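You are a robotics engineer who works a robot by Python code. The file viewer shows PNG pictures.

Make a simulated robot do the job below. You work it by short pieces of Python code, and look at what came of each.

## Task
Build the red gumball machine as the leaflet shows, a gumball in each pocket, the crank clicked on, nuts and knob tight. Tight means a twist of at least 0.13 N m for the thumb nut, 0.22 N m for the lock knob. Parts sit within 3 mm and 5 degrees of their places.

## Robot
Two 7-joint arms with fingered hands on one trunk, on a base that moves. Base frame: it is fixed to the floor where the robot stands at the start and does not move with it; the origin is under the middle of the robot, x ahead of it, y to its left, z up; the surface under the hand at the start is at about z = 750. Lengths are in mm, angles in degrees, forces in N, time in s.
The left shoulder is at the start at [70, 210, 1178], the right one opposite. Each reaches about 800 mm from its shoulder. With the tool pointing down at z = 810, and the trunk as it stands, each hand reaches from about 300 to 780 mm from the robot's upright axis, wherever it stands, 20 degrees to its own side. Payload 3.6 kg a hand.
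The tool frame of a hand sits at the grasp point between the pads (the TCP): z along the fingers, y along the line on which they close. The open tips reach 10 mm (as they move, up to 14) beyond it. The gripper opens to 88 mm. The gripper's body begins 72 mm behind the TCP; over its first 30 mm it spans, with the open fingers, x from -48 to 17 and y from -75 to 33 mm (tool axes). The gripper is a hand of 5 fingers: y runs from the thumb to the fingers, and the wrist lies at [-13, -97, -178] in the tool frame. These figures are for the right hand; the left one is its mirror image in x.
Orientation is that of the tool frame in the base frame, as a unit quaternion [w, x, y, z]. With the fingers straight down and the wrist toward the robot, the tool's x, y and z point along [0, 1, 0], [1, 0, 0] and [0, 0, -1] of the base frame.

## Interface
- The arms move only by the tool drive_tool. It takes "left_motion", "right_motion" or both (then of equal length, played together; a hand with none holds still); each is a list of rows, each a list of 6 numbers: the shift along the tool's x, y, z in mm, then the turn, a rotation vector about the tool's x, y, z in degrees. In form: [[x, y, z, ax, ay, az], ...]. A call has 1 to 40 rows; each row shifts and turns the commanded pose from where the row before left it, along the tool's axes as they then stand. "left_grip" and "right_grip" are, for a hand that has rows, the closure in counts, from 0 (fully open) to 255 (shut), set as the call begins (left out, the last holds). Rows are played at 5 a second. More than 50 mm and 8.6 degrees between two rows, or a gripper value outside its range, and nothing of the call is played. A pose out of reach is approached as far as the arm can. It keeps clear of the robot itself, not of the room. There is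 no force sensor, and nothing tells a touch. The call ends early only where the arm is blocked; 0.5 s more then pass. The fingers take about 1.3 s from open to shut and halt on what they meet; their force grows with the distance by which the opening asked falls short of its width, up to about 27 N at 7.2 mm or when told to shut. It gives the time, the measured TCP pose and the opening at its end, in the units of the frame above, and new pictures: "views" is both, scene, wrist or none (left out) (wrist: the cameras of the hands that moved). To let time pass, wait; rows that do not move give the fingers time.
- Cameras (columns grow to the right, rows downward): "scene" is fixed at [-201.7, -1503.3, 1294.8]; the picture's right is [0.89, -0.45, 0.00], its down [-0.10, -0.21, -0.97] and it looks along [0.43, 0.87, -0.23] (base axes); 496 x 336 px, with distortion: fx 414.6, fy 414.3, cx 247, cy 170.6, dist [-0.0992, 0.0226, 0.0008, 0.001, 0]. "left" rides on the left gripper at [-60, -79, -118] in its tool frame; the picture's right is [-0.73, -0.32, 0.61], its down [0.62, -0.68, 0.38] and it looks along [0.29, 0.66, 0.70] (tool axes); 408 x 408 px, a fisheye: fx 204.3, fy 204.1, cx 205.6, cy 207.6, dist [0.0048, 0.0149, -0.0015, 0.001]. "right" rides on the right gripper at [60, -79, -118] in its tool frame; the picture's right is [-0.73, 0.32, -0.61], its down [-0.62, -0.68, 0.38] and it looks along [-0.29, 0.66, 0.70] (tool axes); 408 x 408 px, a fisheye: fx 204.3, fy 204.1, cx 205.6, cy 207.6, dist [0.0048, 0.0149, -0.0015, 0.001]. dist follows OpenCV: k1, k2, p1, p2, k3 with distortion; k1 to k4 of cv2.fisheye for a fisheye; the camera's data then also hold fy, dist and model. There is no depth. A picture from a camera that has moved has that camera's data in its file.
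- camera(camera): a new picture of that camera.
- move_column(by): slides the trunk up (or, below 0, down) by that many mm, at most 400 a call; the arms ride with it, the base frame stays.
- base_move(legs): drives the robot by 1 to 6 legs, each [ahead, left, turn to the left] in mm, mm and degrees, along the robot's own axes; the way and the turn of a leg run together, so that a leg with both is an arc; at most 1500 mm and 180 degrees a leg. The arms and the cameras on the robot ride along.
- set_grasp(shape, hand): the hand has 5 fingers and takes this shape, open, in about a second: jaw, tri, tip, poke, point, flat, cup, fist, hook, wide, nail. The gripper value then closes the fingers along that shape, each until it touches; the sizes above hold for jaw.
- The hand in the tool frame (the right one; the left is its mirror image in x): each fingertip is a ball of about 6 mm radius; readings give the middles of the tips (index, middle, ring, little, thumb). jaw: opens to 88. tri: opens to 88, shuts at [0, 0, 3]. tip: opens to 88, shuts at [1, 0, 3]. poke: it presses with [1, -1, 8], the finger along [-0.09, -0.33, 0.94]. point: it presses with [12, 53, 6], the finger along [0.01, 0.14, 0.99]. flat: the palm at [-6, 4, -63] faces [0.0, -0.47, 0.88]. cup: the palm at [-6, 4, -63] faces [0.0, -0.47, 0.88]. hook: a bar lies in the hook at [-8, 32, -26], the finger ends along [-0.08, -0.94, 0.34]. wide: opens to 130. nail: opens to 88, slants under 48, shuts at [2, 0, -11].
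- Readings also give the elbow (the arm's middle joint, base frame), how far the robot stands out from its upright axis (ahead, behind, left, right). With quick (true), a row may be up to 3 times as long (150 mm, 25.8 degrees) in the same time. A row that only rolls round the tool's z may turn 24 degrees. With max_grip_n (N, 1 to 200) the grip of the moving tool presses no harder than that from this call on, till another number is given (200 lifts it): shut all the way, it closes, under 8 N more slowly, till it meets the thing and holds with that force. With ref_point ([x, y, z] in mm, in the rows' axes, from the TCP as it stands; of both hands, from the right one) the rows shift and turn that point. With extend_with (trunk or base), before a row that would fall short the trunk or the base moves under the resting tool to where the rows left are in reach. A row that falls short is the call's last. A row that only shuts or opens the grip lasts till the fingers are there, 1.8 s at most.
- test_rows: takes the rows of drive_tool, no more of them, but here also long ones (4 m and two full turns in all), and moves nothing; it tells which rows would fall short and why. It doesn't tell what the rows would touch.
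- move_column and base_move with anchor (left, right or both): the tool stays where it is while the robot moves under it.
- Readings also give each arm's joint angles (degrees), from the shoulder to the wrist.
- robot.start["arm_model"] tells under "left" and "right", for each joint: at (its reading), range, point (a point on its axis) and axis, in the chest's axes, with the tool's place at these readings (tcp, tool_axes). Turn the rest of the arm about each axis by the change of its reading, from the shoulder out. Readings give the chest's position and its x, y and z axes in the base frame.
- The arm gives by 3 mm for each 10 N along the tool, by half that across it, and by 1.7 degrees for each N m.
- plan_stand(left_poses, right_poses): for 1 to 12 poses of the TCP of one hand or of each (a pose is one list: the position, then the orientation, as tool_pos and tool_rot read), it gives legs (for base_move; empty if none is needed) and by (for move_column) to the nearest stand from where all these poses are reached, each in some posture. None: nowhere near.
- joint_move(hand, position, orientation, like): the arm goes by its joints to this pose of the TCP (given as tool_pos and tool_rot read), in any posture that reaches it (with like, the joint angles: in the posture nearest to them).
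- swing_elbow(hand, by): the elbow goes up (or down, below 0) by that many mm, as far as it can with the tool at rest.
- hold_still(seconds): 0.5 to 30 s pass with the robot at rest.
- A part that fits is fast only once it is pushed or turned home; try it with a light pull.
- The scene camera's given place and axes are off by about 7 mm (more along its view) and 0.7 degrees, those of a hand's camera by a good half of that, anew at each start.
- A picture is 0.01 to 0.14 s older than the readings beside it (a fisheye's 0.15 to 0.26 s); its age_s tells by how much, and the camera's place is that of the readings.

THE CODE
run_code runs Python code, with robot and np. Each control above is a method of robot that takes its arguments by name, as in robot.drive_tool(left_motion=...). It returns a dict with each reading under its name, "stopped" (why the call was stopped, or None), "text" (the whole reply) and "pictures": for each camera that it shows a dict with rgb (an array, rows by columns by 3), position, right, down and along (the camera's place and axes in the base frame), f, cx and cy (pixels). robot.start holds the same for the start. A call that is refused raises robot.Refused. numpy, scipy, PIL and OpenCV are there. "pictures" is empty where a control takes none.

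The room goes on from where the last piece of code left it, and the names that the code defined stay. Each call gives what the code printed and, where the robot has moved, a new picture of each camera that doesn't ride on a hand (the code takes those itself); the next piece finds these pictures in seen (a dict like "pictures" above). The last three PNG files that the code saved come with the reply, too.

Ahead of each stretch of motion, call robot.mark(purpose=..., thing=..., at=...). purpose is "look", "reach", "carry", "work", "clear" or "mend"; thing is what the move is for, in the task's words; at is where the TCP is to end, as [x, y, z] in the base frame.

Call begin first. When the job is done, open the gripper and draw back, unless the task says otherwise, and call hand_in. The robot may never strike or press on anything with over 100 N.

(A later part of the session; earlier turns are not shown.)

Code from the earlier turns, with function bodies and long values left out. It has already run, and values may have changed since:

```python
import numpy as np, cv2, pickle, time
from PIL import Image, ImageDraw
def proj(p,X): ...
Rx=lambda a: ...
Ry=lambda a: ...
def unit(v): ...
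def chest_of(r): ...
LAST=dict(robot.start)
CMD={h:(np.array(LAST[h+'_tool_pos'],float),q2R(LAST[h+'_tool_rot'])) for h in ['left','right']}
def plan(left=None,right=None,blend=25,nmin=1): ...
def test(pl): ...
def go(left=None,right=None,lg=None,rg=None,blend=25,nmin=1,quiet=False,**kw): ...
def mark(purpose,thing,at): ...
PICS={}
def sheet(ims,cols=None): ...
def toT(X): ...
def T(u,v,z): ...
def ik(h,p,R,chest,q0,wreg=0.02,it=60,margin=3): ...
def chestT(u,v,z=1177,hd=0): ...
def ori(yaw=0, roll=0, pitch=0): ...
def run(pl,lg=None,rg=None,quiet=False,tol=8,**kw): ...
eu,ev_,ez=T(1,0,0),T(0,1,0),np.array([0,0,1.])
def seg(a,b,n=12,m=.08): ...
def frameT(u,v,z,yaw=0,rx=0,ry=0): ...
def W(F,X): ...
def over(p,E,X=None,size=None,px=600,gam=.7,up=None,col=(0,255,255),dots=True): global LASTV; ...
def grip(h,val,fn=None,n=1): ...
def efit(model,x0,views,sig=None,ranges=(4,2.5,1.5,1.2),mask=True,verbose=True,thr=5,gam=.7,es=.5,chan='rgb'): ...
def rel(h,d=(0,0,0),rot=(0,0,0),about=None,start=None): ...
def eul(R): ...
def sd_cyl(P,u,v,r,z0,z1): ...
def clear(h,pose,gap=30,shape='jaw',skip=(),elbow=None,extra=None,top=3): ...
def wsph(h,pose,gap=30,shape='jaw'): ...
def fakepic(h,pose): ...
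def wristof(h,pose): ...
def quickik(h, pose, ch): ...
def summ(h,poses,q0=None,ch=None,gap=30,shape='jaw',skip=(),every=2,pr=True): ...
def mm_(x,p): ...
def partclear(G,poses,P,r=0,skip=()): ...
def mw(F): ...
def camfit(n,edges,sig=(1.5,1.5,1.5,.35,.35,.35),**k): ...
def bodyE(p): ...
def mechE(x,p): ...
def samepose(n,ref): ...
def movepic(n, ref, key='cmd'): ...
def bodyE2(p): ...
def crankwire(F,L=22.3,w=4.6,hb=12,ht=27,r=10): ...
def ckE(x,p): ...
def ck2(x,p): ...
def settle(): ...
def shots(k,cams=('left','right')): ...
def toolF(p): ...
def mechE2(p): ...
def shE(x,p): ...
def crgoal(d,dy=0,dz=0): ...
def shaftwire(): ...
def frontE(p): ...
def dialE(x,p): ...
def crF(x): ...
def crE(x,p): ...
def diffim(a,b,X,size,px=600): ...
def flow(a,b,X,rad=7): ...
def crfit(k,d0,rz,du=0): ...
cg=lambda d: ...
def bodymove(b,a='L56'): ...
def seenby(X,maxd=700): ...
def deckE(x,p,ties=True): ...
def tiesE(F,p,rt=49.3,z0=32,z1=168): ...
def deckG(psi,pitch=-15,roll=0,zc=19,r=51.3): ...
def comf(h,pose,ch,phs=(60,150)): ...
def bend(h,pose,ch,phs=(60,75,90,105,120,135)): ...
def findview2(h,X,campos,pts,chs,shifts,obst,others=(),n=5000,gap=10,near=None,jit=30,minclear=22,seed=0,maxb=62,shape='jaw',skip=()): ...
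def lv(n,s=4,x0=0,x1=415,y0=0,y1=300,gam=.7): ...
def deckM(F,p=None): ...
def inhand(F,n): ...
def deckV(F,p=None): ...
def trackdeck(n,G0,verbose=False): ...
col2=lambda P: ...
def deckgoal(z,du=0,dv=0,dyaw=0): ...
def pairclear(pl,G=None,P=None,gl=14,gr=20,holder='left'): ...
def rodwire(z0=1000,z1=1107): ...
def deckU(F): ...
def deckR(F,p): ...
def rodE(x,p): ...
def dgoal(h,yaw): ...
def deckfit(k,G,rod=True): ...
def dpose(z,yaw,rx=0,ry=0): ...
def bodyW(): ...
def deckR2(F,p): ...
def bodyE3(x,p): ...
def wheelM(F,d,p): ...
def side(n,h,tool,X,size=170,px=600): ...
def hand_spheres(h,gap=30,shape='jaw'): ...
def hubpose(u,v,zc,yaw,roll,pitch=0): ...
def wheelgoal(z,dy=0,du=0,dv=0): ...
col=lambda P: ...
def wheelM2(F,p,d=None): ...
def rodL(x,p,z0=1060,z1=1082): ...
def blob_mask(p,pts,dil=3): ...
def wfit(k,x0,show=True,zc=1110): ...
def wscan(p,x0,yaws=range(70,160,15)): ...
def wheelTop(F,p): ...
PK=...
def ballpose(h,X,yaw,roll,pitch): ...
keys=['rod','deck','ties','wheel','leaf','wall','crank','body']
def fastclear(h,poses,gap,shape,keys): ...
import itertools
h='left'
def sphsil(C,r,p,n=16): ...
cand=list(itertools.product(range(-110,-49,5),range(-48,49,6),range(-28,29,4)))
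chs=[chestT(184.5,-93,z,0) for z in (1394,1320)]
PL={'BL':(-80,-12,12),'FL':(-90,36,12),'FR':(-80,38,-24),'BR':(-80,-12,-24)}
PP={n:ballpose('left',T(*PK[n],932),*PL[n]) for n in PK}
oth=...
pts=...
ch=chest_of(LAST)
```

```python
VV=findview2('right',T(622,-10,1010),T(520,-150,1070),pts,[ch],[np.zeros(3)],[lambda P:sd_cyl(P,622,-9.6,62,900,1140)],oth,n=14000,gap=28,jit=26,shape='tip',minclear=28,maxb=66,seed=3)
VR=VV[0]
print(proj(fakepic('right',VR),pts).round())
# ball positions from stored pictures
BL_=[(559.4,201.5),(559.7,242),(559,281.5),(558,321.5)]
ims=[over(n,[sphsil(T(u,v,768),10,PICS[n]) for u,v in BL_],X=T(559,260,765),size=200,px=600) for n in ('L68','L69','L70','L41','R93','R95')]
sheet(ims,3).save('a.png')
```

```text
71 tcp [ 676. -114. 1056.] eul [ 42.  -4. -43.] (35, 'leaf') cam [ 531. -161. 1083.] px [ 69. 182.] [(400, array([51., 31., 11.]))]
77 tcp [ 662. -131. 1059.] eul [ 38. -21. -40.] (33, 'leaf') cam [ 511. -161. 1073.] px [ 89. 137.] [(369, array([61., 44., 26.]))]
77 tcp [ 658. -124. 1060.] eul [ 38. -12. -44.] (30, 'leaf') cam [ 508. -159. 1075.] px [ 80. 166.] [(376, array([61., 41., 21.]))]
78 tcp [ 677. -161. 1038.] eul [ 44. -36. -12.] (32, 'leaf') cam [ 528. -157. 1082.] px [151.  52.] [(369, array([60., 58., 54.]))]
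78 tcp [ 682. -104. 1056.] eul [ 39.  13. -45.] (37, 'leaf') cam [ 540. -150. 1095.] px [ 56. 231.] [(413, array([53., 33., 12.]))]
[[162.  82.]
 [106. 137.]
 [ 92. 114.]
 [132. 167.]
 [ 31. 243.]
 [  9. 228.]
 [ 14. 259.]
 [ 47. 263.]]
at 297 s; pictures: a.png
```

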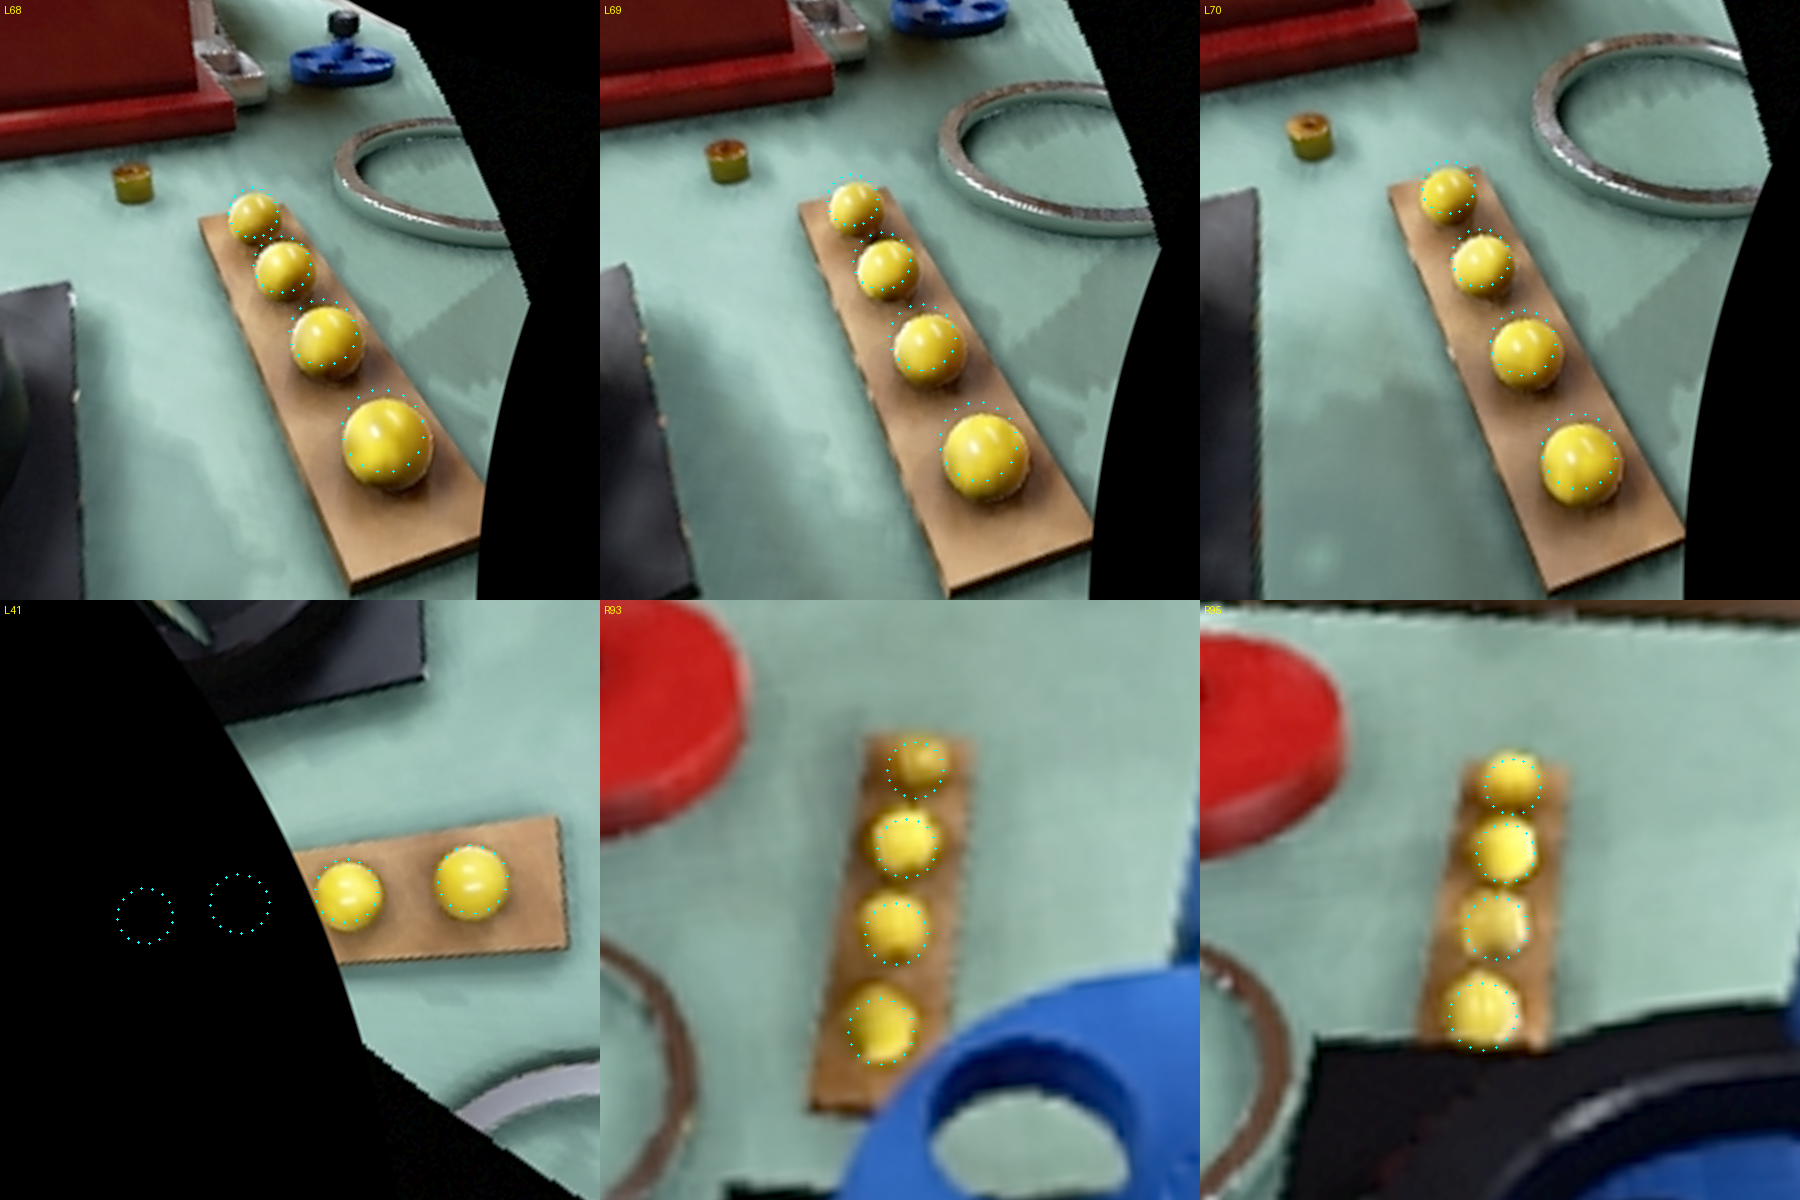

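```python
xb=efit(lambda x,p:[sphsil(T(x[0]+x[4]*i,x[1]+x[5]*i,x[2]),x[3],p) for i in range(4)],[559.5,201.5,767,10,-.4,40],['L68','L69','L70','L41','R93','R95'],sig=[3,3,3,1,1,1],mask=False)
BALL=[T(xb[0]+xb[4]*i,xb[1]+xb[5]*i,xb[2]) for i in range(4)]
for V_ in VV[:5]: print(toT(V_[0]).round(),proj(fakepic('right',V_),pts).round().tolist())
VR=VV[2]
a=rel('right',(6,0,45),(0,0,7)); b=rel('right',(45,-5,130),(0,0,0)); c=(T(690,-70,1100),ori(55,8,-22))
wr=[a+(14,),b+(25,),c+(25,),VR+(20,)]
Ph=ballpose('left',BALL[0]+[0,0,32],-55,0,0)
wl=[(T(590,170,930),ori(-30,0,-22),35),Ph+(25,)]
pl=plan(left=wl,right=wr,blend=35); print(len(pl['left']))
summ('right',pl['right'],gap=28,shape='tip',skip=('wheel',)); summ('left',pl['left'],gap=34,shape='tri'); print(pairclear(pl)); print(test(pl))
```

```text
x [559.9 205.5 766.7  10.8  -0.5  39.8] 
 sd [0.1 0.2 0.1 0.  0.1 0.1] 
 {'L68': (68, 0.26), 'L69': (65, 0.59), 'L70': (65, 0.31), 'L41': (18, 0.32), 'R93': (59, 0.37), 'R95': (65, 0.38)}
[ 676. -114. 1056.] [[162.0, 82.0], [106.0, 137.0], [92.0, 114.0], [132.0, 167.0], [31.0, 243.0], [9.0, 228.0], [14.0, 259.0], [47.0, 263.0]]
[ 662. -131. 1059.] [[203.0, 78.0], [137.0, 108.0], [128.0, 81.0], [156.0, 145.0], [31.0, 182.0], [13.0, 162.0], [12.0, 194.0], [41.0, 206.0]]
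[ 658. -124. 1060.] [[182.0, 88.0], [122.0, 130.0], [109.0, 104.0], [147.0, 163.0], [31.0, 218.0], [10.0, 201.0], [14.0, 233.0], [44.0, 240.0]]
[ 677. -161. 1038.] [[293.0, 27.0], [209.0, 37.0], [210.0, 8.0], [214.0, 79.0], [81.0, 84.0], [68.0, 61.0], [57.0, 91.0], [84.0, 109.0]]
[ 682. -104. 1056.] [[115.0, 97.0], [77.0, 173.0], [56.0, 152.0], [112.0, 199.0], [43.0, 300.0], [16.0, 293.0], [33.0, 323.0], [66.0, 313.0]]
20
right
[[  44.7    8.8  -71.5   57.7   92.4  -52.2  -37.9    0.2  476.  -324.3 1182.4]
 [  47.7    9.1  -71.4   59.5   93.7  -57.   -38.3    0.3  486.4 -325.5 1194.1]
 [  51.2   10.8  -70.7   63.5   93.9  -59.   -33.1    0.   497.8 -334.9 1209.5]
 [  55.1   13.   -69.6   67.9   93.5  -59.8  -25.5    0.   509.  -346.8 1227.9]
 [  54.1   21.8  -69.2   82.5   85.7  -50.3  -15.     0.   498.2 -393.1 1229.7]
 [  51.5   29.7  -68.8   94.8   72.1  -40.3   -2.8    0.   478.9 -432.8 1228.1]
 [  45.7   35.   -65.7  104.2   52.2  -34.1   11.2    0.   452.6 -458.6 1216.7]
 [  34.7   36.9  -60.1  110.1   31.3  -30.8   18.6    0.   413.7 -468.4 1188.3]
 [  21.3   36.   -52.2  113.4   12.3  -26.8   21.8    0.   364.9 -466.4 1156.8]
 [   7.1   31.9  -42.8  113.9   -4.7  -19.7   22.     0.   308.2 -450.2 1128.2]
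 [   3.6   30.3  -40.1  113.6   -8.4  -17.2   21.5    0.   293.  -443.2 1121.8]]
[((2, 0), 'ties'), ((9, 0), 'deck'), ((10, 0), 'rod'), ((12, 0), 'leaf'), ((21, 0), 'body')]
left
[[  19.3   62.5  -78.8  117.3  -65.4  -56.1  115.8    0.   312.4  374.6 1238.3]
 [  20.7   65.8  -79.8  114.8  -64.9  -47.1  119.2    0.   310.2  383.8 1254. ]
 [  22.2   68.1  -80.7  111.4  -65.9  -37.5  123.1    0.   309.6  389.6 1265.3]
 [  23.7   69.2  -81.2  106.9  -69.3  -27.6  128.3    0.   310.5  392.3 1271.6]
 [  24.8   68.9  -81.2  101.6  -77.2  -18.2  136.2    0.1  313.5  391.5 1271.3]
 [  25.7   67.1  -81.9   96.6  -89.2  -12.2  145.8    0.2  318.8  387.1 1264.5]
 [  34.    64.9  -92.5   91.4 -105.4  -10.7  162.     0.2  338.2  381.3 1263.8]
 [  54.5   59.  -122.3   85.6 -103.6  -17.7  168.1    0.1  388.8  366.  1277.3]
 [  65.6   48.4 -145.4   80.1  -96.4  -25.8  171.     2.1  438.9  334.3 1283. ]
 [  63.5   45.1 -146.    76.   -97.9  -23.1  171.     9.9  445.4  321.6 1270.6]
 [  62.8   44.3 -146.    74.9  -98.4  -22.4  171.    11.9  446.5  318.5 1267.2]]
[((12, 19), 'balls'), ((42, 19), 'table'), ((49, 0), 'ties'), ((55, 19), 'nut1'), ((57, 19), 'ring')]
[(90, 999), (89, 999), (89, 999), (94, 999), (109, 999), (126, 999), (150, 999), (178, 999), (200, 999), (222, 999), (243, 999), (266, 999), (284, 999), (295, 999), (305, 999), (315, 999), (326, 999), (337, 999), (347, 999), (352, 999)]
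20 rows: every row is in reach
left fingertips at the last pose, as now bent (base frame): [[467.0, 364.0, 800.0], [476.0, 376.0, 799.0], [464.0, 401.0, 849.0], [470.0, 409.0, 856.0], [442.0, 392.0, 800.0]]
right fingertips at the last pose, as now bent (base frame): [[667.0, 117.0, 1073.0], [645.0, 75.0, 1088.0], [653.0, 64.0, 1094.0], [657.0, 55.0, 1099.0], [656.0, 89.0, 1046.0]]
every row is in reach
left fingertips at the last pose, as now bent (base frame): [[467.0, 364.0, 800.0], [476.0, 376.0, 799.0], [464.0, 401.0, 849.0], [470.0, 409.0, 856.0], [442.0, 392.0, 800.0]]
right fingertips at the last pose, as now bent (base frame): [[667.0, 117.0, 1073.0], [645.0, 75.0, 1088.0], [653.0, 64.0, 1094.0], [657.0, 55.0, 1099.0], [656.0, 89.0, 1046.0]]
at 297 s; pictures: scene
```

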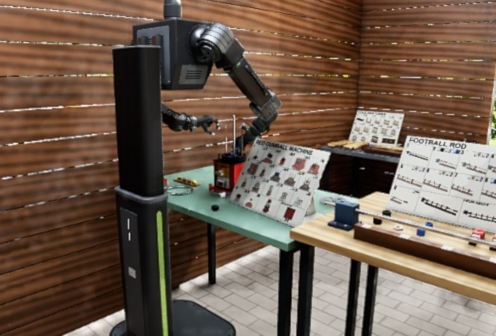

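```python
def branches(h,P,ch=None,seeds=((25,55,-70,90),(30,35,-50,90),(45,60,-100,90))):
    ch=ch or chest_of(LAST); out=[]
    for s in seeds:
        # arm first, to bring the wrist there, then both wrist branches
        best=None
        for w in ((0,40,0),(90,40,0),(-90,40,0),(90,40,90),(0,-40,90),(-90,-40,90),(90,-40,0),(0,40,90)):
            q,e,pts=ik(h,P[0],P[1],ch,np.r_[s,w],margin=1)
            if e<1:
                d=np.abs(q[:3]-s[:3]).sum()
                if best is None or d<best[0]: best=(d,q,toT(pts[3]))
        if best is not None:
            q=best[1].copy()
            if q[5]<0: q[4]=(q[4]+360)%360-180; q[5]*=-1; q[6]=(q[6]+360)%360-180
            out.append((q.round().astype(int).tolist(),best[2].round().astype(int).tolist()))
    return out
for n,P in PP.items(): print(n,*branches('left',P),sep='\n   ')
for i,a in ((0,(-55,0,0)),(0,(-55,0,15)),(0,(-70,0,15)),(0,(-30,0,15)),(3,(-30,0,0)),(3,(-30,0,15)),(3,(-45,0,15))):
    print(i,a,*branches('left',ballpose('left',BALL[i],*a)),sep='\n   ')
```

```text
BL
   ([43, 30, -65, 76, -102, 67, 138], [452, 245, 1198])
   ([35, 25, -50, 76, -112, 75, 135], [432, 226, 1170])
   ([60, 32, -93, 76, -84, 51, 139], [488, 256, 1254])
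FL
   ([36, 47, -84, 111, -164, 38, 160], [390, 320, 1209])
   ([25, 45, -70, 111, -160, 41, 147], [360, 313, 1184])
   ([52, 46, -104, 111, -172, 36, 178], [431, 317, 1245])
FR
   ([22, 45, -77, 100, 101, 14, -97], [346, 315, 1179])
   ([4, 39, -51, 100, -129, 2, 120], [286, 290, 1143])
   ([40, 46, -101, 100, 104, 27, -89], [399, 315, 1211])
BR
   ([38, 31, -66, 65, -56, 53, 93], [431, 253, 1184])
   ([31, 28, -51, 65, -69, 60, 97], [413, 238, 1162])
   ([56, 33, -100, 65, -20, 43, 76], [474, 260, 1236])
0
   (-55, 0, 0)
   ([19, 46, -67, 60, -52, 24, 82], [337, 319, 1179])
   ([8, 41, -42, 60, -77, 33, 92], [308, 301, 1154])
   ([42, 46, -114, 60, 21, 19, 36], [399, 319, 1215])
0
   (-55, 0, 15)
   ([25, 45, -73, 65, -99, 27, 132], [359, 315, 1185])
   ([18, 43, -59, 65, -105, 32, 130], [341, 308, 1170])
   ([38, 46, -96, 65, -86, 18, 133], [392, 318, 1208])
0
   (-70, 0, 15)
   ([25, 44, -71, 62, -91, 34, 110], [364, 308, 1181])
   ([19, 42, -58, 62, -99, 39, 109], [349, 301, 1167])
   ([41, 44, -101, 62, -68, 22, 105], [406, 310, 1211])
0
   (-30, 0, 15)
   ([23, 47, -74, 70, -127, 22, -177], [350, 321, 1186])
   ([16, 45, -61, 70, -128, 27, 175], [331, 314, 1172])
   ([37, 48, -98, 70, -133, 15, -157], [386, 323, 1210])
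3
   (-30, 0, 0)
   ([18, 51, -69, 48, -13, 22, 66], [328, 336, 1192])
   ([8, 46, -44, 48, -47, 26, 83], [305, 324, 1174])
   ([34, 51, -105, 48, 35, 24, 38], [365, 337, 1212])
3
   (-30, 0, 15)
   ([20, 49, -62, 52, -80, 24, 126], [339, 331, 1191])
   ([15, 47, -50, 52, -90, 29, 127], [327, 324, 1180])
   ([40, 50, -106, 52, -29, 13, 101], [385, 335, 1223])
3
   (-45, 0, 15)
   ([25, 48, -71, 48, -64, 29, 101], [356, 327, 1195])
   ([16, 45, -47, 48, -85, 36, 105], [336, 316, 1175])
   ([37, 49, -97, 48, -36, 23, 90], [382, 329, 1213])
at 297 s; pictures: none, as the robot has not moved
```

```python
def nb(h,P,ch=None,seed=(30,47,-78,80)):
    r=branches(h,P,ch,(seed,))
    if not r: return None
    q=np.array(r[0][0]); return (int((q[4]+360)%360-180),-int(q[5]),int((q[6]+360)%360-180)),r[0][0][:4]
for i in (0,3):
    for a in ((-20,15,8),(-30,15,8),(-30,25,8),(-45,25,8),(-10,0,8),(-60,25,8)):
        P=ballpose('left',BALL[i],*a); print(i,a,nb('left',P),clear('left',P,32,'tri',skip=('balls',)))
for a in ((-80,38,-24),(-70,36,-16),(-70,30,-20),(-65,30,-20),(-60,30,-16),(-70,42,-16),(-80,42,-12),(-90,42,-12)):
    P=ballpose('left',T(*PK['FR'],932),*a); print(a,nb('left',P),fastclear('left',[P],24,'tri',keys)[0,:4].round(1))
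```

```text
0 (-20, 15, 8) ((-6, -32, 63), [22, 47, -80, 78]) [(5, 'table'), (34, 'ring'), (38, 'nut1')]
0 (-30, 15, 8) ((-9, -25, 61), [26, 49, -87, 77]) [(5, 'table'), (35, 'nut1'), (37, 'ring')]
0 (-30, 25, 8) ((-18, -35, 58), [19, 46, -80, 79]) [(4, 'table'), (32, 'nut1'), (35, 'ring')]
0 (-45, 25, 8) ((-26, -24, 58), [24, 49, -87, 78]) [(4, 'table'), (33, 'nut1'), (39, 'ring')]
0 (-10, 0, 8) ((4, -21, 74), [26, 49, -84, 75]) [(7, 'table'), (32, 'ring'), (46, 'nut1')]
0 (-60, 25, 8) ((-41, -13, 64), [27, 50, -92, 75]) [(4, 'table'), (38, 'nut1'), (44, 'ring')]
3 (-20, 15, 8) ((-9, -13, 65), [21, 54, -78, 66]) [(5, 'table'), (34, 'lid'), (106, 'ring')]
3 (-30, 15, 8) ((-21, -6, 71), [23, 54, -82, 64]) [(5, 'table'), (33, 'lid'), (110, 'ring')]
3 (-30, 25, 8) ((-32, -18, 75), [20, 54, -81, 68]) [(4, 'table'), (31, 'lid'), (90, 'ring')]
3 (-45, 25, 8) ((-76, -7, 104), [17, 54, -76, 64]) [(4, 'table'), (31, 'lid'), (98, 'ring')]
3 (-10, 0, 8) ((78, -3, -2), [24, 54, -82, 59]) [(7, 'table'), (35, 'lid'), (113, 'ring')]
3 (-60, 25, 8) ((-165, -12, -178), [20, 54, -79, 59]) [(4, 'table'), (31, 'lid'), (92, 'ring')]
(-80, 38, -24) ((-79, -18, 86), [28, 46, -84, 100]) [ 8.8  3.6 10.7  4.2]
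(-70, 36, -16) ((-38, -30, 45), [26, 44, -82, 106]) [9.4 1.3 6.  6.6]
(-70, 30, -20) ((-35, -20, 47), [23, 45, -76, 105]) [3.9 3.1 6.3 5.4]
(-65, 30, -20) ((-41, -30, 57), [28, 44, -85, 106]) [5.6 1.9 5.7 5.4]
(-60, 30, -16) ((-31, -38, 48), [28, 42, -84, 108]) [6.1 1.9 4.  6.6]
(-70, 42, -16) ((-47, -33, 46), [22, 42, -80, 105]) [15.2  0.7  6.8  6.6]
(-80, 42, -12) ((-40, -26, 41), [30, 45, -87, 105]) [12.1 -0.6  9.1  7.8]
(-90, 42, -12) ((-42, -13, 40), [32, 47, -86, 103]) [ 9.  -0.6 10.7  7.8]
at 297 s; pictures: none, as the robot has not moved
```

```python
PL={'BL':(-80,-12,12),'FL':(-90,36,12),'FR':(-72,33,-20),'BR':(-80,-12,-24)}
PP={n:ballpose('left',T(*PK[n],932),*PL[n]) for n in PK}
for z in (1270,1320):
    c_=chestT(184.5,-93,z,0); print('z',z,'viewer',[quickik('right',V_,c_)[:2] for V_ in VV[:3]])
    for n,P in PP.items(): print('  ',n,nb('left',P,c_))
    for i in (0,3):
        for a in ((-30,10,0),(-45,10,0),(-30,0,0),(-15,0,0)): print('  ',i,a,nb('left',ballpose('left',BALL[i],*a),c_))
    print('  plate',bend('left',ballpose('left',T(798,113,764),-55,15,0),c_),nb('left',ballpose('left',T(798,113,764),-55,15,0),c_))
for z in (1270,1330,1394):
    c_=chestT(184.5,-93,z,0)
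    print(z,[(a,bend('left',ballpose('left',T(622,-9.6,zz),*a),c_)) for zz,a in ((1135,(15,15,0)),(1135,(-20,15,0)),(1078,(15,15,0)),(1078,(-100,-26,0)),(1078,(-85,-26,0)),(942,(-85,-26,0)))])
```

```text
z 1270 viewer [(np.float64(328.1594672457432), [np.float64(45.42726194161241), np.float64(30.601862518119262), np.float64(25.47229343193807)]), (np.float64(295.09356269167506), [np.float64(57.26127502682869), np.float64(46.28778382395166), np.float64(39.948840786711486)]), (np.float64(299.48791313063094), [np.float64(56.4283776515806), np.float64(42.38870546816168), np.float64(33.590744724574805)])]
   BL ((90, -68, -28), [62, 39, -77, 93])
   FL ((33, -62, -39), [23, 47, -52, 130])
   FR ((-5, -33, 20), [27, 53, -69, 128])
   BR ((124, -48, -67), [49, 44, -70, 89])
   0 (-30, 10, 0) ((-5, -27, 62), [29, 69, -85, 106])
   0 (-45, 10, 0) ((10, -14, 37), [31, 70, -85, 102])
   0 (-30, 0, 0) ((19, -15, 44), [26, 69, -78, 101])
   0 (-15, 0, 0) ((-1, -27, 75), [25, 69, -79, 105])
   3 (-30, 10, 0) ((-18, -5, 75), [25, 76, -80, 92])
   3 (-45, 10, 0) ((159, -9, -113), [27, 76, -81, 87])
   3 (-30, 0, 0) ((150, -9, -86), [27, 75, -80, 86])
   3 (-15, 0, 0) ((-6, -6, 81), [26, 76, -81, 91])
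  plate (16, 569) ((88, -26, -57), [48, 28, -74, 48])
z 1320 viewer [(np.float64(353.7495099279174), [np.float64(48.039788591466596), np.float64(30.178692639832494), np.float64(18.6417345242228)]), (np.float64(321.5443732860099), [np.float64(59.52694672537267), np.float64(45.06377408102329), np.float64(33.58191433715773)]), (np.float64(327.0535670877465), [np.float64(58.73975523428632), np.float64(41.6652005178637), np.float64(27.514192567172618)])]
   BL ((88, -64, -32), [57, 37, -78, 87])
   FL ((22, -45, -15), [50, 52, -90, 123])
   FR ((-28, -31, 47), [39, 52, -89, 119])
   BR ((133, -45, -79), [50, 41, -79, 81])
   0 (-30, 10, 0) ((-15, -23, 70), [25, 62, -84, 95])
   0 (-45, 10, 0) ((14, -10, 27), [20, 62, -74, 91])
   0 (-30, 0, 0) ((-8, -10, 73), [32, 63, -90, 90])
   0 (-15, 0, 0) ((-9, -23, 81), [22, 62, -80, 94])
   3 (-30, 10, 0) ((-76, -7, 134), [28, 69, -87, 81])
   3 (-45, 10, 0) ((166, -12, -124), [20, 67, -74, 75])
   3 (-30, 0, 0) ((167, -11, -106), [23, 67, -78, 74])
   3 (-15, 0, 0) ((-72, -7, 149), [31, 68, -92, 80])
  plate (199, 599) ((118, -27, -95), [48, 14, -72, 18])
1270 [((15, 15, 0), (91, 342)), ((-20, 15, 0), (67, 298)), ((15, 15, 0), (88, 340)), ((-100, -26, 0), (74, 480)), ((-85, -26, 0), (62, 454)), ((-85, -26, 0), (55, 484))]
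1330 [((15, 15, 0), (87, 340)), ((-20, 15, 0), (66, 295)), ((15, 15, 0), (85, 347)), ((-100, -26, 0), (70, 488)), ((-85, -26, 0), (58, 462)), ((-85, -26, 0), (54, 508))]
1394 [((15, 15, 0), (84, 349)), ((-20, 15, 0), (65, 306)), ((15, 15, 0), (82, 366)), ((-100, -26, 0), (68, 504)), ((-85, -26, 0), (55, 479)), ((-85, -26, 0), (55, 540))]
at 297 s; pictures: none, as the robot has not moved
```

```python
PICK={0:(-25,15,5),1:(-20,15,5),2:(-10,15,5),3:(0,15,5)}
for i in PICK: print(i,nb('left',ballpose('left',BALL[i],*PICK[i])))
VR=VV[0]
c=(T(690,-70,1095),ori(57,10,-20))
wr=[a+(14,),b+(25,),c+(25,),VR+(20,)] if isinstance(a,tuple) and len(a)==2 else None
a=rel('right',(6,0,45),(0,0,7)); b=rel('right',(45,-5,130),(0,0,0))
wr=[a+(14,),b+(25,),c+(25,),VR+(20,)]
Ph=ballpose('left',BALL[0]+[0,0,30],*PICK[0])
wl=[(T(590,170,930),ori(-12,8,-20),35),Ph+(25,)]
pl=plan(left=wl,right=wr,blend=35); print(len(pl['left']))
summ('right',pl['right'],gap=28,shape='tip',skip=('wheel',),every=3); summ('left',pl['left'],gap=34,shape='tri',every=3); print(pairclear(pl))
print([clear('right',q,28,'tip',top=2) for q in pl['right']])
```

```text
0 ((-15, -27, 68), [21, 48, -81, 78])
1 ((-16, -25, 73), [20, 51, -80, 75])
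2 ((-15, -27, 81), [22, 52, -82, 73])
3 ((-10, -28, 83), [20, 53, -77, 69])
19
right
[[  44.7    8.8  -71.5   57.7   92.4  -52.2  -37.9    0.2  475.9 -324.3 1182.4]
 [  49.2    9.4  -71.2   60.7   94.2  -58.6  -37.3    0.   491.8 -327.6 1200.8]
 [  55.    12.9  -69.6   67.8   93.5  -59.8  -25.6    0.   508.9 -346.5 1227.6]
 [  52.8   26.2  -68.7   88.6   80.8  -45.3  -10.4    0.   488.4 -415.3 1228.8]
 [  45.4   35.3  -65.9  102.6   56.5  -32.5    7.     0.   450.8 -460.1 1216. ]
 [  27.8   36.5  -55.7  107.9   29.1  -23.3   15.8    0.   389.6 -467.6 1171. ]
 [  11.    31.7  -43.4  107.7   11.4  -13.4   15.6    0.   326.  -449.  1131.8]]
[((2, 0), 'ties'), ((9, 0), 'deck'), ((10, 0), 'rod'), ((12, 0), 'leaf'), ((21, 0), 'body')]
left
[[  19.    61.9  -78.6  117.6  -63.8  -57.5  114.     0.   312.6  373.  1235.8]
 [  20.3   64.3  -79.8  115.4  -53.5  -51.4  109.1    0.   311.7  379.8 1247. ]
 [  22.7   65.1  -81.7  111.5  -41.5  -45.4  101.8    0.   315.6  381.8 1252.5]
 [  24.8   63.3  -84.4  106.2  -34.2  -41.1   94.9    0.   323.1  376.7 1246.6]
 [  27.    60.4  -87.6  100.1  -27.7  -37.6   88.1    0.   333.2  368.2 1237.3]
 [  29.6   56.8  -91.7   93.1  -20.5  -34.6   81.     0.   346.3  356.5 1226.6]
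 [  32.    53.1  -95.7   86.5  -14.1  -32.2   75.1    0.2  359.4  343.6 1216.7]]
[((6, 18), 'balls'), ((36, 18), 'table'), ((49, 18), 'ring'), ((50, 0), 'ties'), ((51, 18), 'nut1')]
[(91, 999), (90, 999), (92, 999), (99, 999), (114, 999), (133, 999), (154, 999), (180, 999), (203, 999), (226, 999), (248, 999), (270, 999), (283, 999), (293, 999), (302, 999), (305, 999), (309, 999), (312, 999), (311, 999)]
[[(2, 'ties'), (7, 'wheel')], [(5, 'ties'), (10, 'rod')], [(8, 'ties'), (10, 'rod')], [(11, 'ties'), (12, 'rod')], [(17, 'ties'), (18, 'rod')], [(25, 'rod'), (25, 'ties')], [(32, 'ties'), (33, 'rod')], [(35, 'ties'), (44, 'rod')], [(36, 'ties'), (52, 'rod')], [(39, 'ties'), (59, 'rod')], [(46, 'ties'), (68, 'rod')], [(54, 'ties'), (77, 'rod')], [(55, 'ties'), (81, 'leaf')], [(55, 'ties'), (72, 'leaf')], [(57, 'ties'), (63, 'leaf')], [(54, 'leaf'), (59, 'ties')], [(46, 'leaf'), (63, 'ties')], [(39, 'leaf'), (66, 'ties')], [(35, 'leaf'), (66, 'ties')]]
at 297 s; pictures: none, as the robot has not moved
```

```python
mark('reach','gumball',ballpose('left',BALL[0],*PICK[0])[0])
run(pl,lg=152)
shots(96)
def ballfit(n,X,r=10.5,sig=(4,4,1.5,.6),mask=True):
    x=efit(lambda x,p:[sphsil(T(*x[:3]),x[3],p,24)],np.r_[toT(X),r],[n] if isinstance(n,str) else n,sig=sig,mask=mask); return T(*x[:3]),x[3]
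pL=PICS['L96'];pR=PICS['R96']
xb2=efit(lambda x,p:[sphsil(T(x[0]+x[4]*i,x[1]+x[5]*i,x[2]),x[3],p,24) for i in range(3)],xb,['L96'],sig=[3,3,2,.5,.5,.3])
xw=efit(lambda x,p:wheelTop(frameT(*x),p)[1:],[622,-9.6,904,93,0,0],[pR],sig=[2,2,2,8,.5,.5],ranges=(4,3,2,1.5),mask=False)
print(LAST['left_fingertips'])
sheet([over(pL,[sphsil(T(xb2[0]+xb2[4]*i,xb2[1]+xb2[5]*i,xb2[2]),xb2[3],pL) for i in range(4)],X=BALL[0]+[0,0,10],size=140,px=900),over(pR,wheelTop(frameT(*xw),pR),X=T(622,-9.6,930),size=160,px=900)]).save('a.png')
sheet([Image.fromarray(PICS[n]['rgb']).resize((800,800),Image.LANCZOS) for n in ('L96','R96')]).save('b.png')
```

```text
left T [558.3 205.3 800.5] errT [-1.7  0.2  0.8] rerr [-0.  -0.2 -0. ] gap 32.8 
   q [30.2, 53.5, -93.5, 87.4, -14.3, -32.8, 73.8] elbowT [ 356.5  345.3 1214.7]
right T [ 675.9 -114.9 1057.8] errT [-0.5 -0.8  1.7] rerr [-0.1 -0.2  0.2] gap 28.1 
   q [10.8, 32.0, -43.1, 108.2, 12.2, -13.3, 14.7] elbowT [ 321.6 -451.2 1131.3]
t 301.0 chestT [ 183.7  -94.  1394.7] stopped None
x [559.  205.3 765.   10.7  -0.5  39.7] 
 sd [0.9 0.6 1.1 0.2 0.2 0.3] 
 {'L96': (29, 0.27)}
x [622.1  -8.8 902.6  92.3   0.    0. ] 
 sd [0.6 1.  1.  0.4 0.4 0.4] 
 {'R96': (50, 0.37)}
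[[-8.8, 23.7, 3.2], [7.2, 24.2, 4.5], [20.7, -5.8, -45.8], [30.5, -5.7, -52.4], [0.8, -25.4, 2.6]]
at 301 s; pictures: scene, a.png, b.png
```

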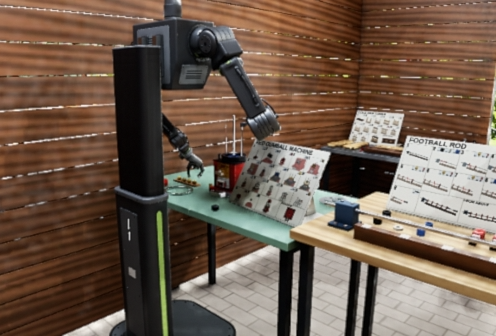

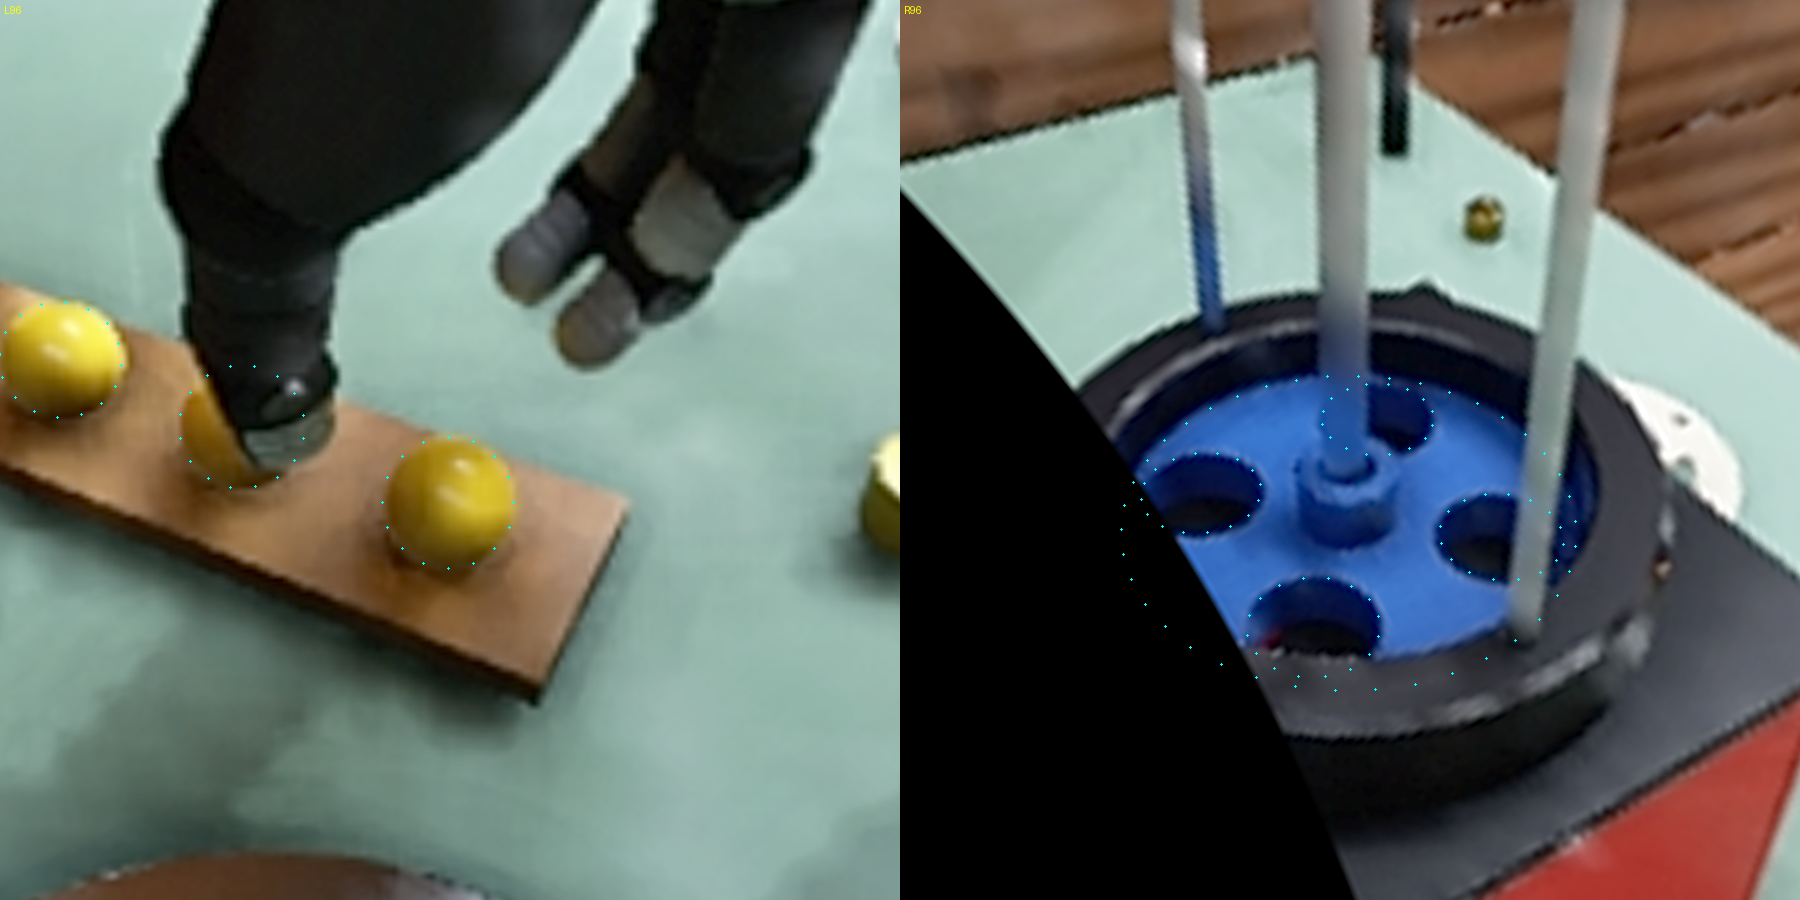

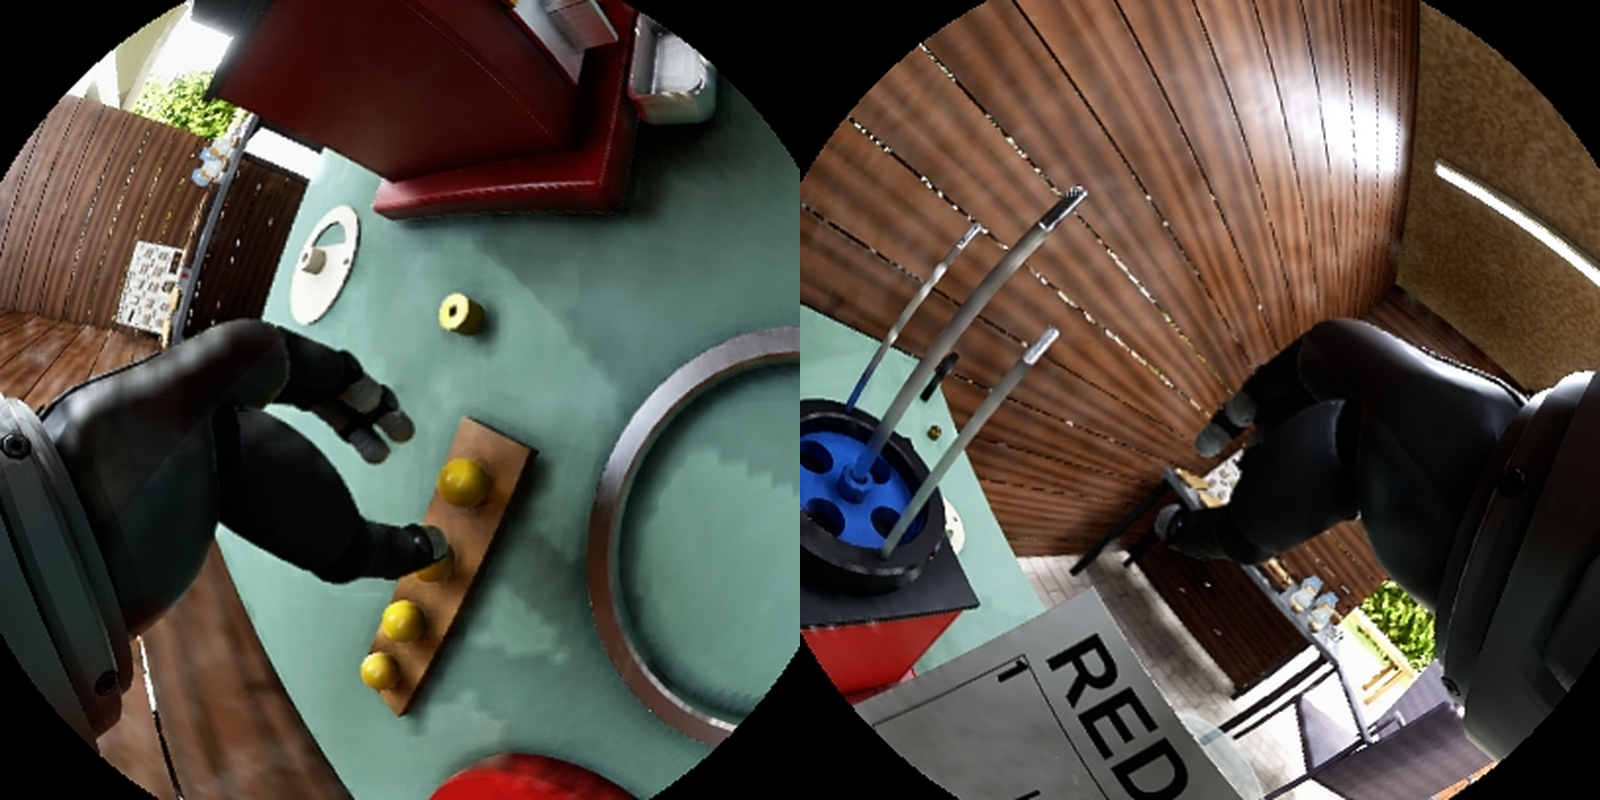

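```python
TIP0=np.array([-.2,-.5,3.])
def toball(p,X,dz=0.4):
    return (p['cmd'][0]+(X+[0,0,dz]-W(p['toolb'],TIP0)),p['cmd'][1])
B0=T(558.6,205.2,766)
go(left=[toball(pL,B0)+(10,)])
shots(97,('left',))
pL=PICS['L97']; X,r=ballfit('L97',B0,10.6,sig=(3,3,.7,.3)); print('ball in tool',pL['toolb'][1].T@(X-pL['toolb'][0]))
over(pL,[sphsil(X,r,pL)],X=X,size=80,px=700).save('a.png')
```

```text
left T [559.7 202.5 771.9] errT [-1.3 -1.2  3.7] rerr [ 0.  -0.3  0.1] gap 32.9 
   q [28.3, 48.7, -93.1, 78.9, -19.1, -29.6, 78.3] elbowT [ 353.8  326.4 1197.1]
t 302.9 chestT [ 183.1  -94.2 1393.9] stopped None
x [558.6 205.2 766.   10.6] 
 sd [3.  3.  0.7 0.3] 
 {}
ball in tool [ 0.4 -0.5  6.3]
at 303 s; pictures: scene, a.png
```

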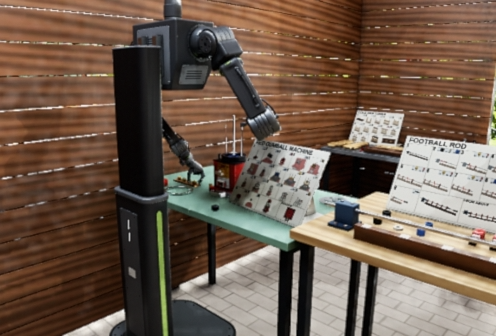

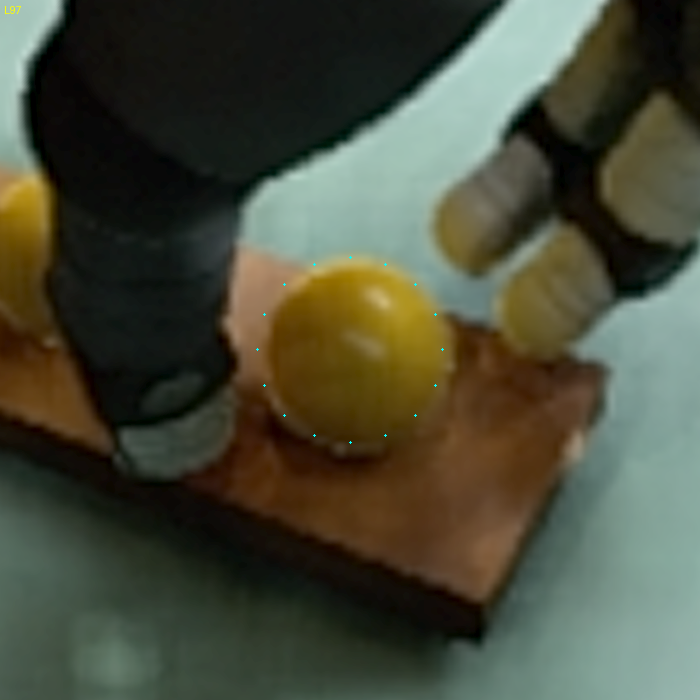

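```python
X,r=ballfit('L97',B0,10.6,sig=(3,3,.7,.3),mask=False); 
def raytool(p,X,zs=(1,3,5,7)):
    Rt=p['toolb'][1]; c=Rt.T@(p['position']-p['toolb'][0]); d=Rt.T@(X-p['position'])
    return [(c+d*(z-c[2])/d[2]).round(1).tolist() for z in zs]
print(raytool(pL,X)); print(LAST['left_fingertips'])
tips=[W(pL['toolb'],t) for t in np.array(LAST['left_fingertips'])[[0,1,4]]]
print([toT(t).round(1) for t in tips])
x3=efit(lambda x,p:[sphsil(T(x[0]+x[4]*i,x[1]+x[5]*i,x[2]),x[3],p,24) for i in (0,2,3)],[558.6,205.2,766,10.6,-.5,39.8],['L97'],sig=[3,3,3,.3,.2,.1],mask=False)
over(pL,[sphsil(X,r,pL)]+[sphsil(t,6,pL,12) for t in tips],X=X,size=80,px=700).save('a.png')
```

```text
x [557.6 203.5 765.9  10.6] 
 sd [0.7 0.4 0.7 0.1] 
 {'L97': (24, 0.18)}
[[-4.0, -3.9, 1.0], [-3.0, -2.6, 3.0], [-2.0, -1.3, 5.0], [-1.0, -0.0, 7.0]]
[[-7.3, 22.5, 3.4], [7.2, 24.2, 4.5], [20.7, -5.8, -45.8], [30.5, -5.7, -52.4], [0.8, -25.4, 2.6]]
[array([576. , 188.1, 764.9]), array([583.8, 200.2, 767.5]), array([536.2, 215.1, 771.7])]
x [557.6 203.5 766.   10.6  -0.2  39.8] 
 sd [0.4 0.3 0.4 0.1 0.1 0.1] 
 {'L97': (74, 0.2)}
at 303 s; pictures: a.png
```

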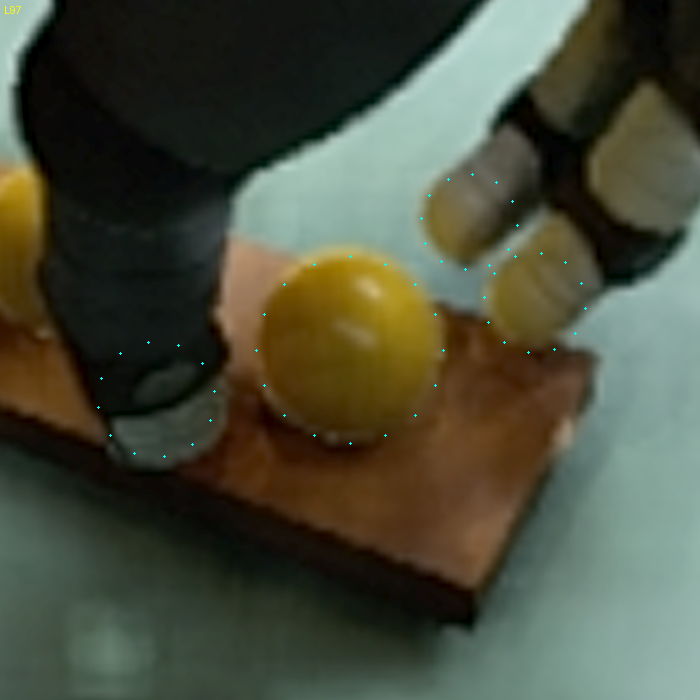

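```python
p0,R0=CMD['left']; R1=ori(-25,15,0); Xb=T(557.6,203.5,766)
d=Xb-W(pL['toolb'],TIP0); c0=p0+R0@TIP0
go(left=[(c0+d+[0,0,.2]-R1@TIP0,R1,3)],nmin=2)
grip('left',255,7,n=3)
shots(98,('left',))
pL=PICS['L98']; X,r=ballfit('L98',Xb,10.6,sig=(3,3,.7,.2),mask=False); print(raytool(pL,X),pL['toolb'][1].T@(X-pL['toolb'][0]))
tips=[W(pL['toolb'],t) for t in np.array(LAST['left_fingertips'])[[0,1,4]]]; print([toT(t).round(1) for t in tips])
over(pL,[sphsil(X,r,pL)]+[sphsil(t,6,pL,12) for t in tips],X=X,size=80,px=700).save('a.png')
```

```text
left T [556.9 203.7 769.4] errT [-3.2  0.2  3.9] rerr [-0.1 -0.6  0.2] gap 33.5 
   q [21.6, 48.8, -85.9, 77.5, -33.8, -27.9, 88.2] elbowT [ 332.2  324.8 1184.4]
t 304.8 chestT [ 183.6  -94.  1394.3] stopped None
left gap 11.6 [[-8.1, 8.1, 4.2], [7.4, 10.0, 3.4], [20.8, -6.4, -46.4], [30.5, -5.7, -52.4], [1.0, -19.4, 3.7]] T [559.5 201.1 771.2] t 306.7 None
x [559.7 205.4 766.6  10.9] 
 sd [0.8 0.4 0.6 0.1] 
 {'L98': (21, 0.35)}
[[0.7, -4.2, 1.0], [1.8, -2.9, 3.0], [2.9, -1.6, 5.0], [4.0, -0.3, 7.0]] [ 3.  -1.5  5.2]
[array([564.6, 192.1, 765.1]), array([571.7, 204.6, 770.2]), array([542.5, 210. , 768.3])]
at 307 s; pictures: scene, a.png
```

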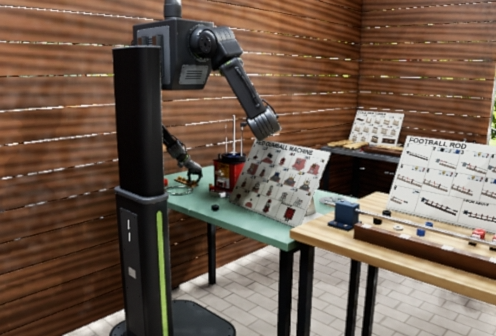

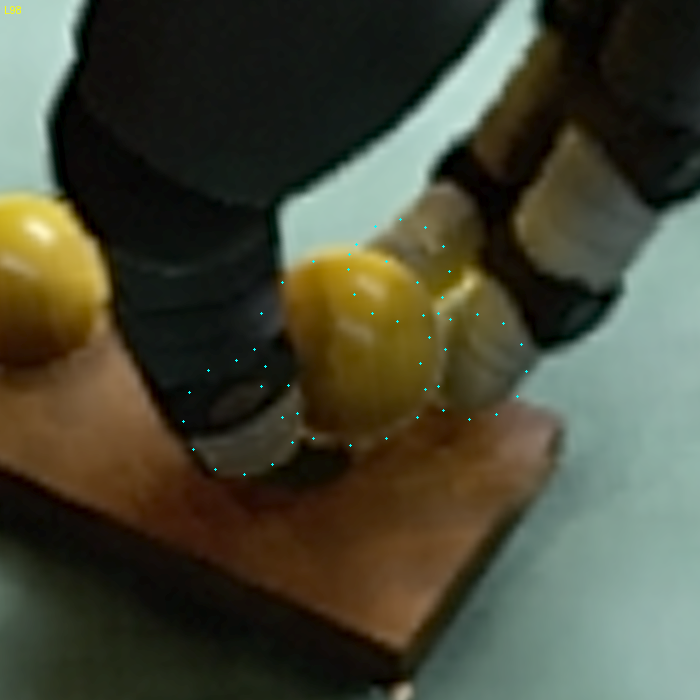

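```python
BT=np.array([1,-3.8,2.])
def bp(u,v,z,yaw,roll,pitch,bt=None):
    R=ori(yaw,0,0)@Rx(pitch)@Ry(roll); return (T(u,v,z)-R@(BT if bt is None else bt),R)
SPH=np.array([[np.cos(a)*np.cos(b),np.sin(a)*np.cos(b),np.sin(b)] for a in np.arange(0,6.28,.785) for b in (-1.57,-.7,0,.7)])*10.7
def simL(w,gap=14,blend=35,every=2,ball=True):
    pl=plan(left=w,blend=blend); print(len(pl['left']),'rows'); summ('left',pl['left'],gap=gap,shape='tri',skip=('balls',),every=every)
    if ball: print(partclear((BT,np.eye(3)),pl['left'],SPH,skip=('balls','table')))
    print('hands',min(pairclear({'left':pl['left'],'right':[CMD['right']]*len(pl['left'])})))
    return pl
w=[rel('left',(0,0,25))+(9,),bp(590,170,900,-30,5,18)+(35,),bp(670,70,985,-55,-10,10)+(35,),bp(682,-10,965,-80,-12,-20)+(25,),bp(PK['BR'][0]+3,PK['BR'][1],946,*PL['BR'])+(14,)]
pl=simL(w)
```

```text
21 rows
left
[[  22.7   48.6  -86.6   76.7  -31.9  -27.    87.     0.2  338.   324.2 1188.9]
 [  24.6   51.5  -88.2   82.   -27.7  -28.9   83.9    0.   339.5  335.3 1201.6]
 [  45.    55.9 -102.8   94.2    9.   -32.1   60.1    0.   383.4  351.4 1252.8]
 [  64.9   54.5 -114.    98.6   43.8  -34.9   37.8    0.   425.7  347.5 1300.2]
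 [  74.9   49.5 -118.2   95.1   70.6  -29.7   14.2    0.1  457.3  329.9 1325.4]
 [  77.2   44.1 -113.8   87.4  100.6  -32.4  -16.8    0.1  479.9  307.7 1331.1]
 [  69.    43.  -103.5   81.8  114.9  -34.4  -41.1    0.   474.9  301.8 1302. ]
 [  60.2   40.   -92.6   74.5  126.2  -40.1  -63.3    0.   469.1  288.5 1268.4]
 [  53.8   34.3  -83.7   64.1  134.5  -49.5  -82.1    0.   469.3  262.3 1238.5]
 [  49.4   33.5  -81.1   64.5  136.9  -49.7  -88.3    0.   458.9  259.1 1222.3]
 [  46.5   34.2  -80.2   66.8  137.7  -47.7  -90.5    0.1  449.   262.1 1213.3]]
[((10, 0), 'table'), ((11, 20), 'rod'), ((12, 20), 'ties'), ((13, 19), 'deck'), ((21, 20), 'wheel')]
[((12, 20), 'deck'), ((17, 20), 'rod'), ((21, 20), 'wheel'), ((25, 20), 'ties')]
hands (73, 999)
at 307 s; pictures: none, as the robot has not moved
```

```python
mark('carry','gumball',bp(*PK['BR'],932,*PL['BR'])[0])
run(pl)
shots(99)
def ballcheck(k,pk):
    pL=PICS['L%s'%k]; pR=PICS['R%s'%k]; X0=W(pL['toolb'],BT); print('by readings',toT(X0).round(1),'pocket',PK[pk].round(1))
    out=[]
    for p in (pL,pR):
        X,r=ballfit([p],X0,10.7,sig=(2.5,2.5,2.5,.1),mask=False); out.append(X)
    X,r=ballfit([pL,pR],X0,10.7,sig=(4,4,4,.1),mask=False)
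    ims=[over(p,[sphsil(Xi,10.7,p)]+wheelTop(frameT(621.9,-9.6,904,92.5),p)+[seg(X,T(*toT(X)[:2],915),8,0)],X=T(*PK[pk],925),size=120,px=900) for p,Xi in zip((pL,pR),out)]
    sheet(ims).save('a.png'); return X
X=ballcheck(99,'BR')
```

```text
left T [644.1 -31.6 950.6] errT [-1.9 -0.3  1.1] rerr [ 0.2 -0.3  0.1] gap 12.8 
   q [45.1, 35.2, -78.1, 69.9, 134.2, -46.8, -88.0] elbowT [ 444.1  268.8 1210.2]
t 312.6 chestT [ 183.7  -94.9 1394.8] stopped None
by readings [644.  -27.7 947.8] pocket [643.1 -28.7]
x [645.8 -28.2 948.3  10.7] 
 sd [0.7 1.4 1.  0.1] 
 {'L99': (22, 0.17)}
x [644.5 -28.  948.8  10.7] 
 sd [1.1 1.4 1.3 0.1] 
 {'R99': (20, 0.12)}
x [645.1 -27.4 948.4  10.7] 
 sd [0.2 0.2 0.2 0.1] 
 {'L99': (21, 0.33), 'R99': (19, 0.19)}
at 313 s; pictures: scene, a.png
```

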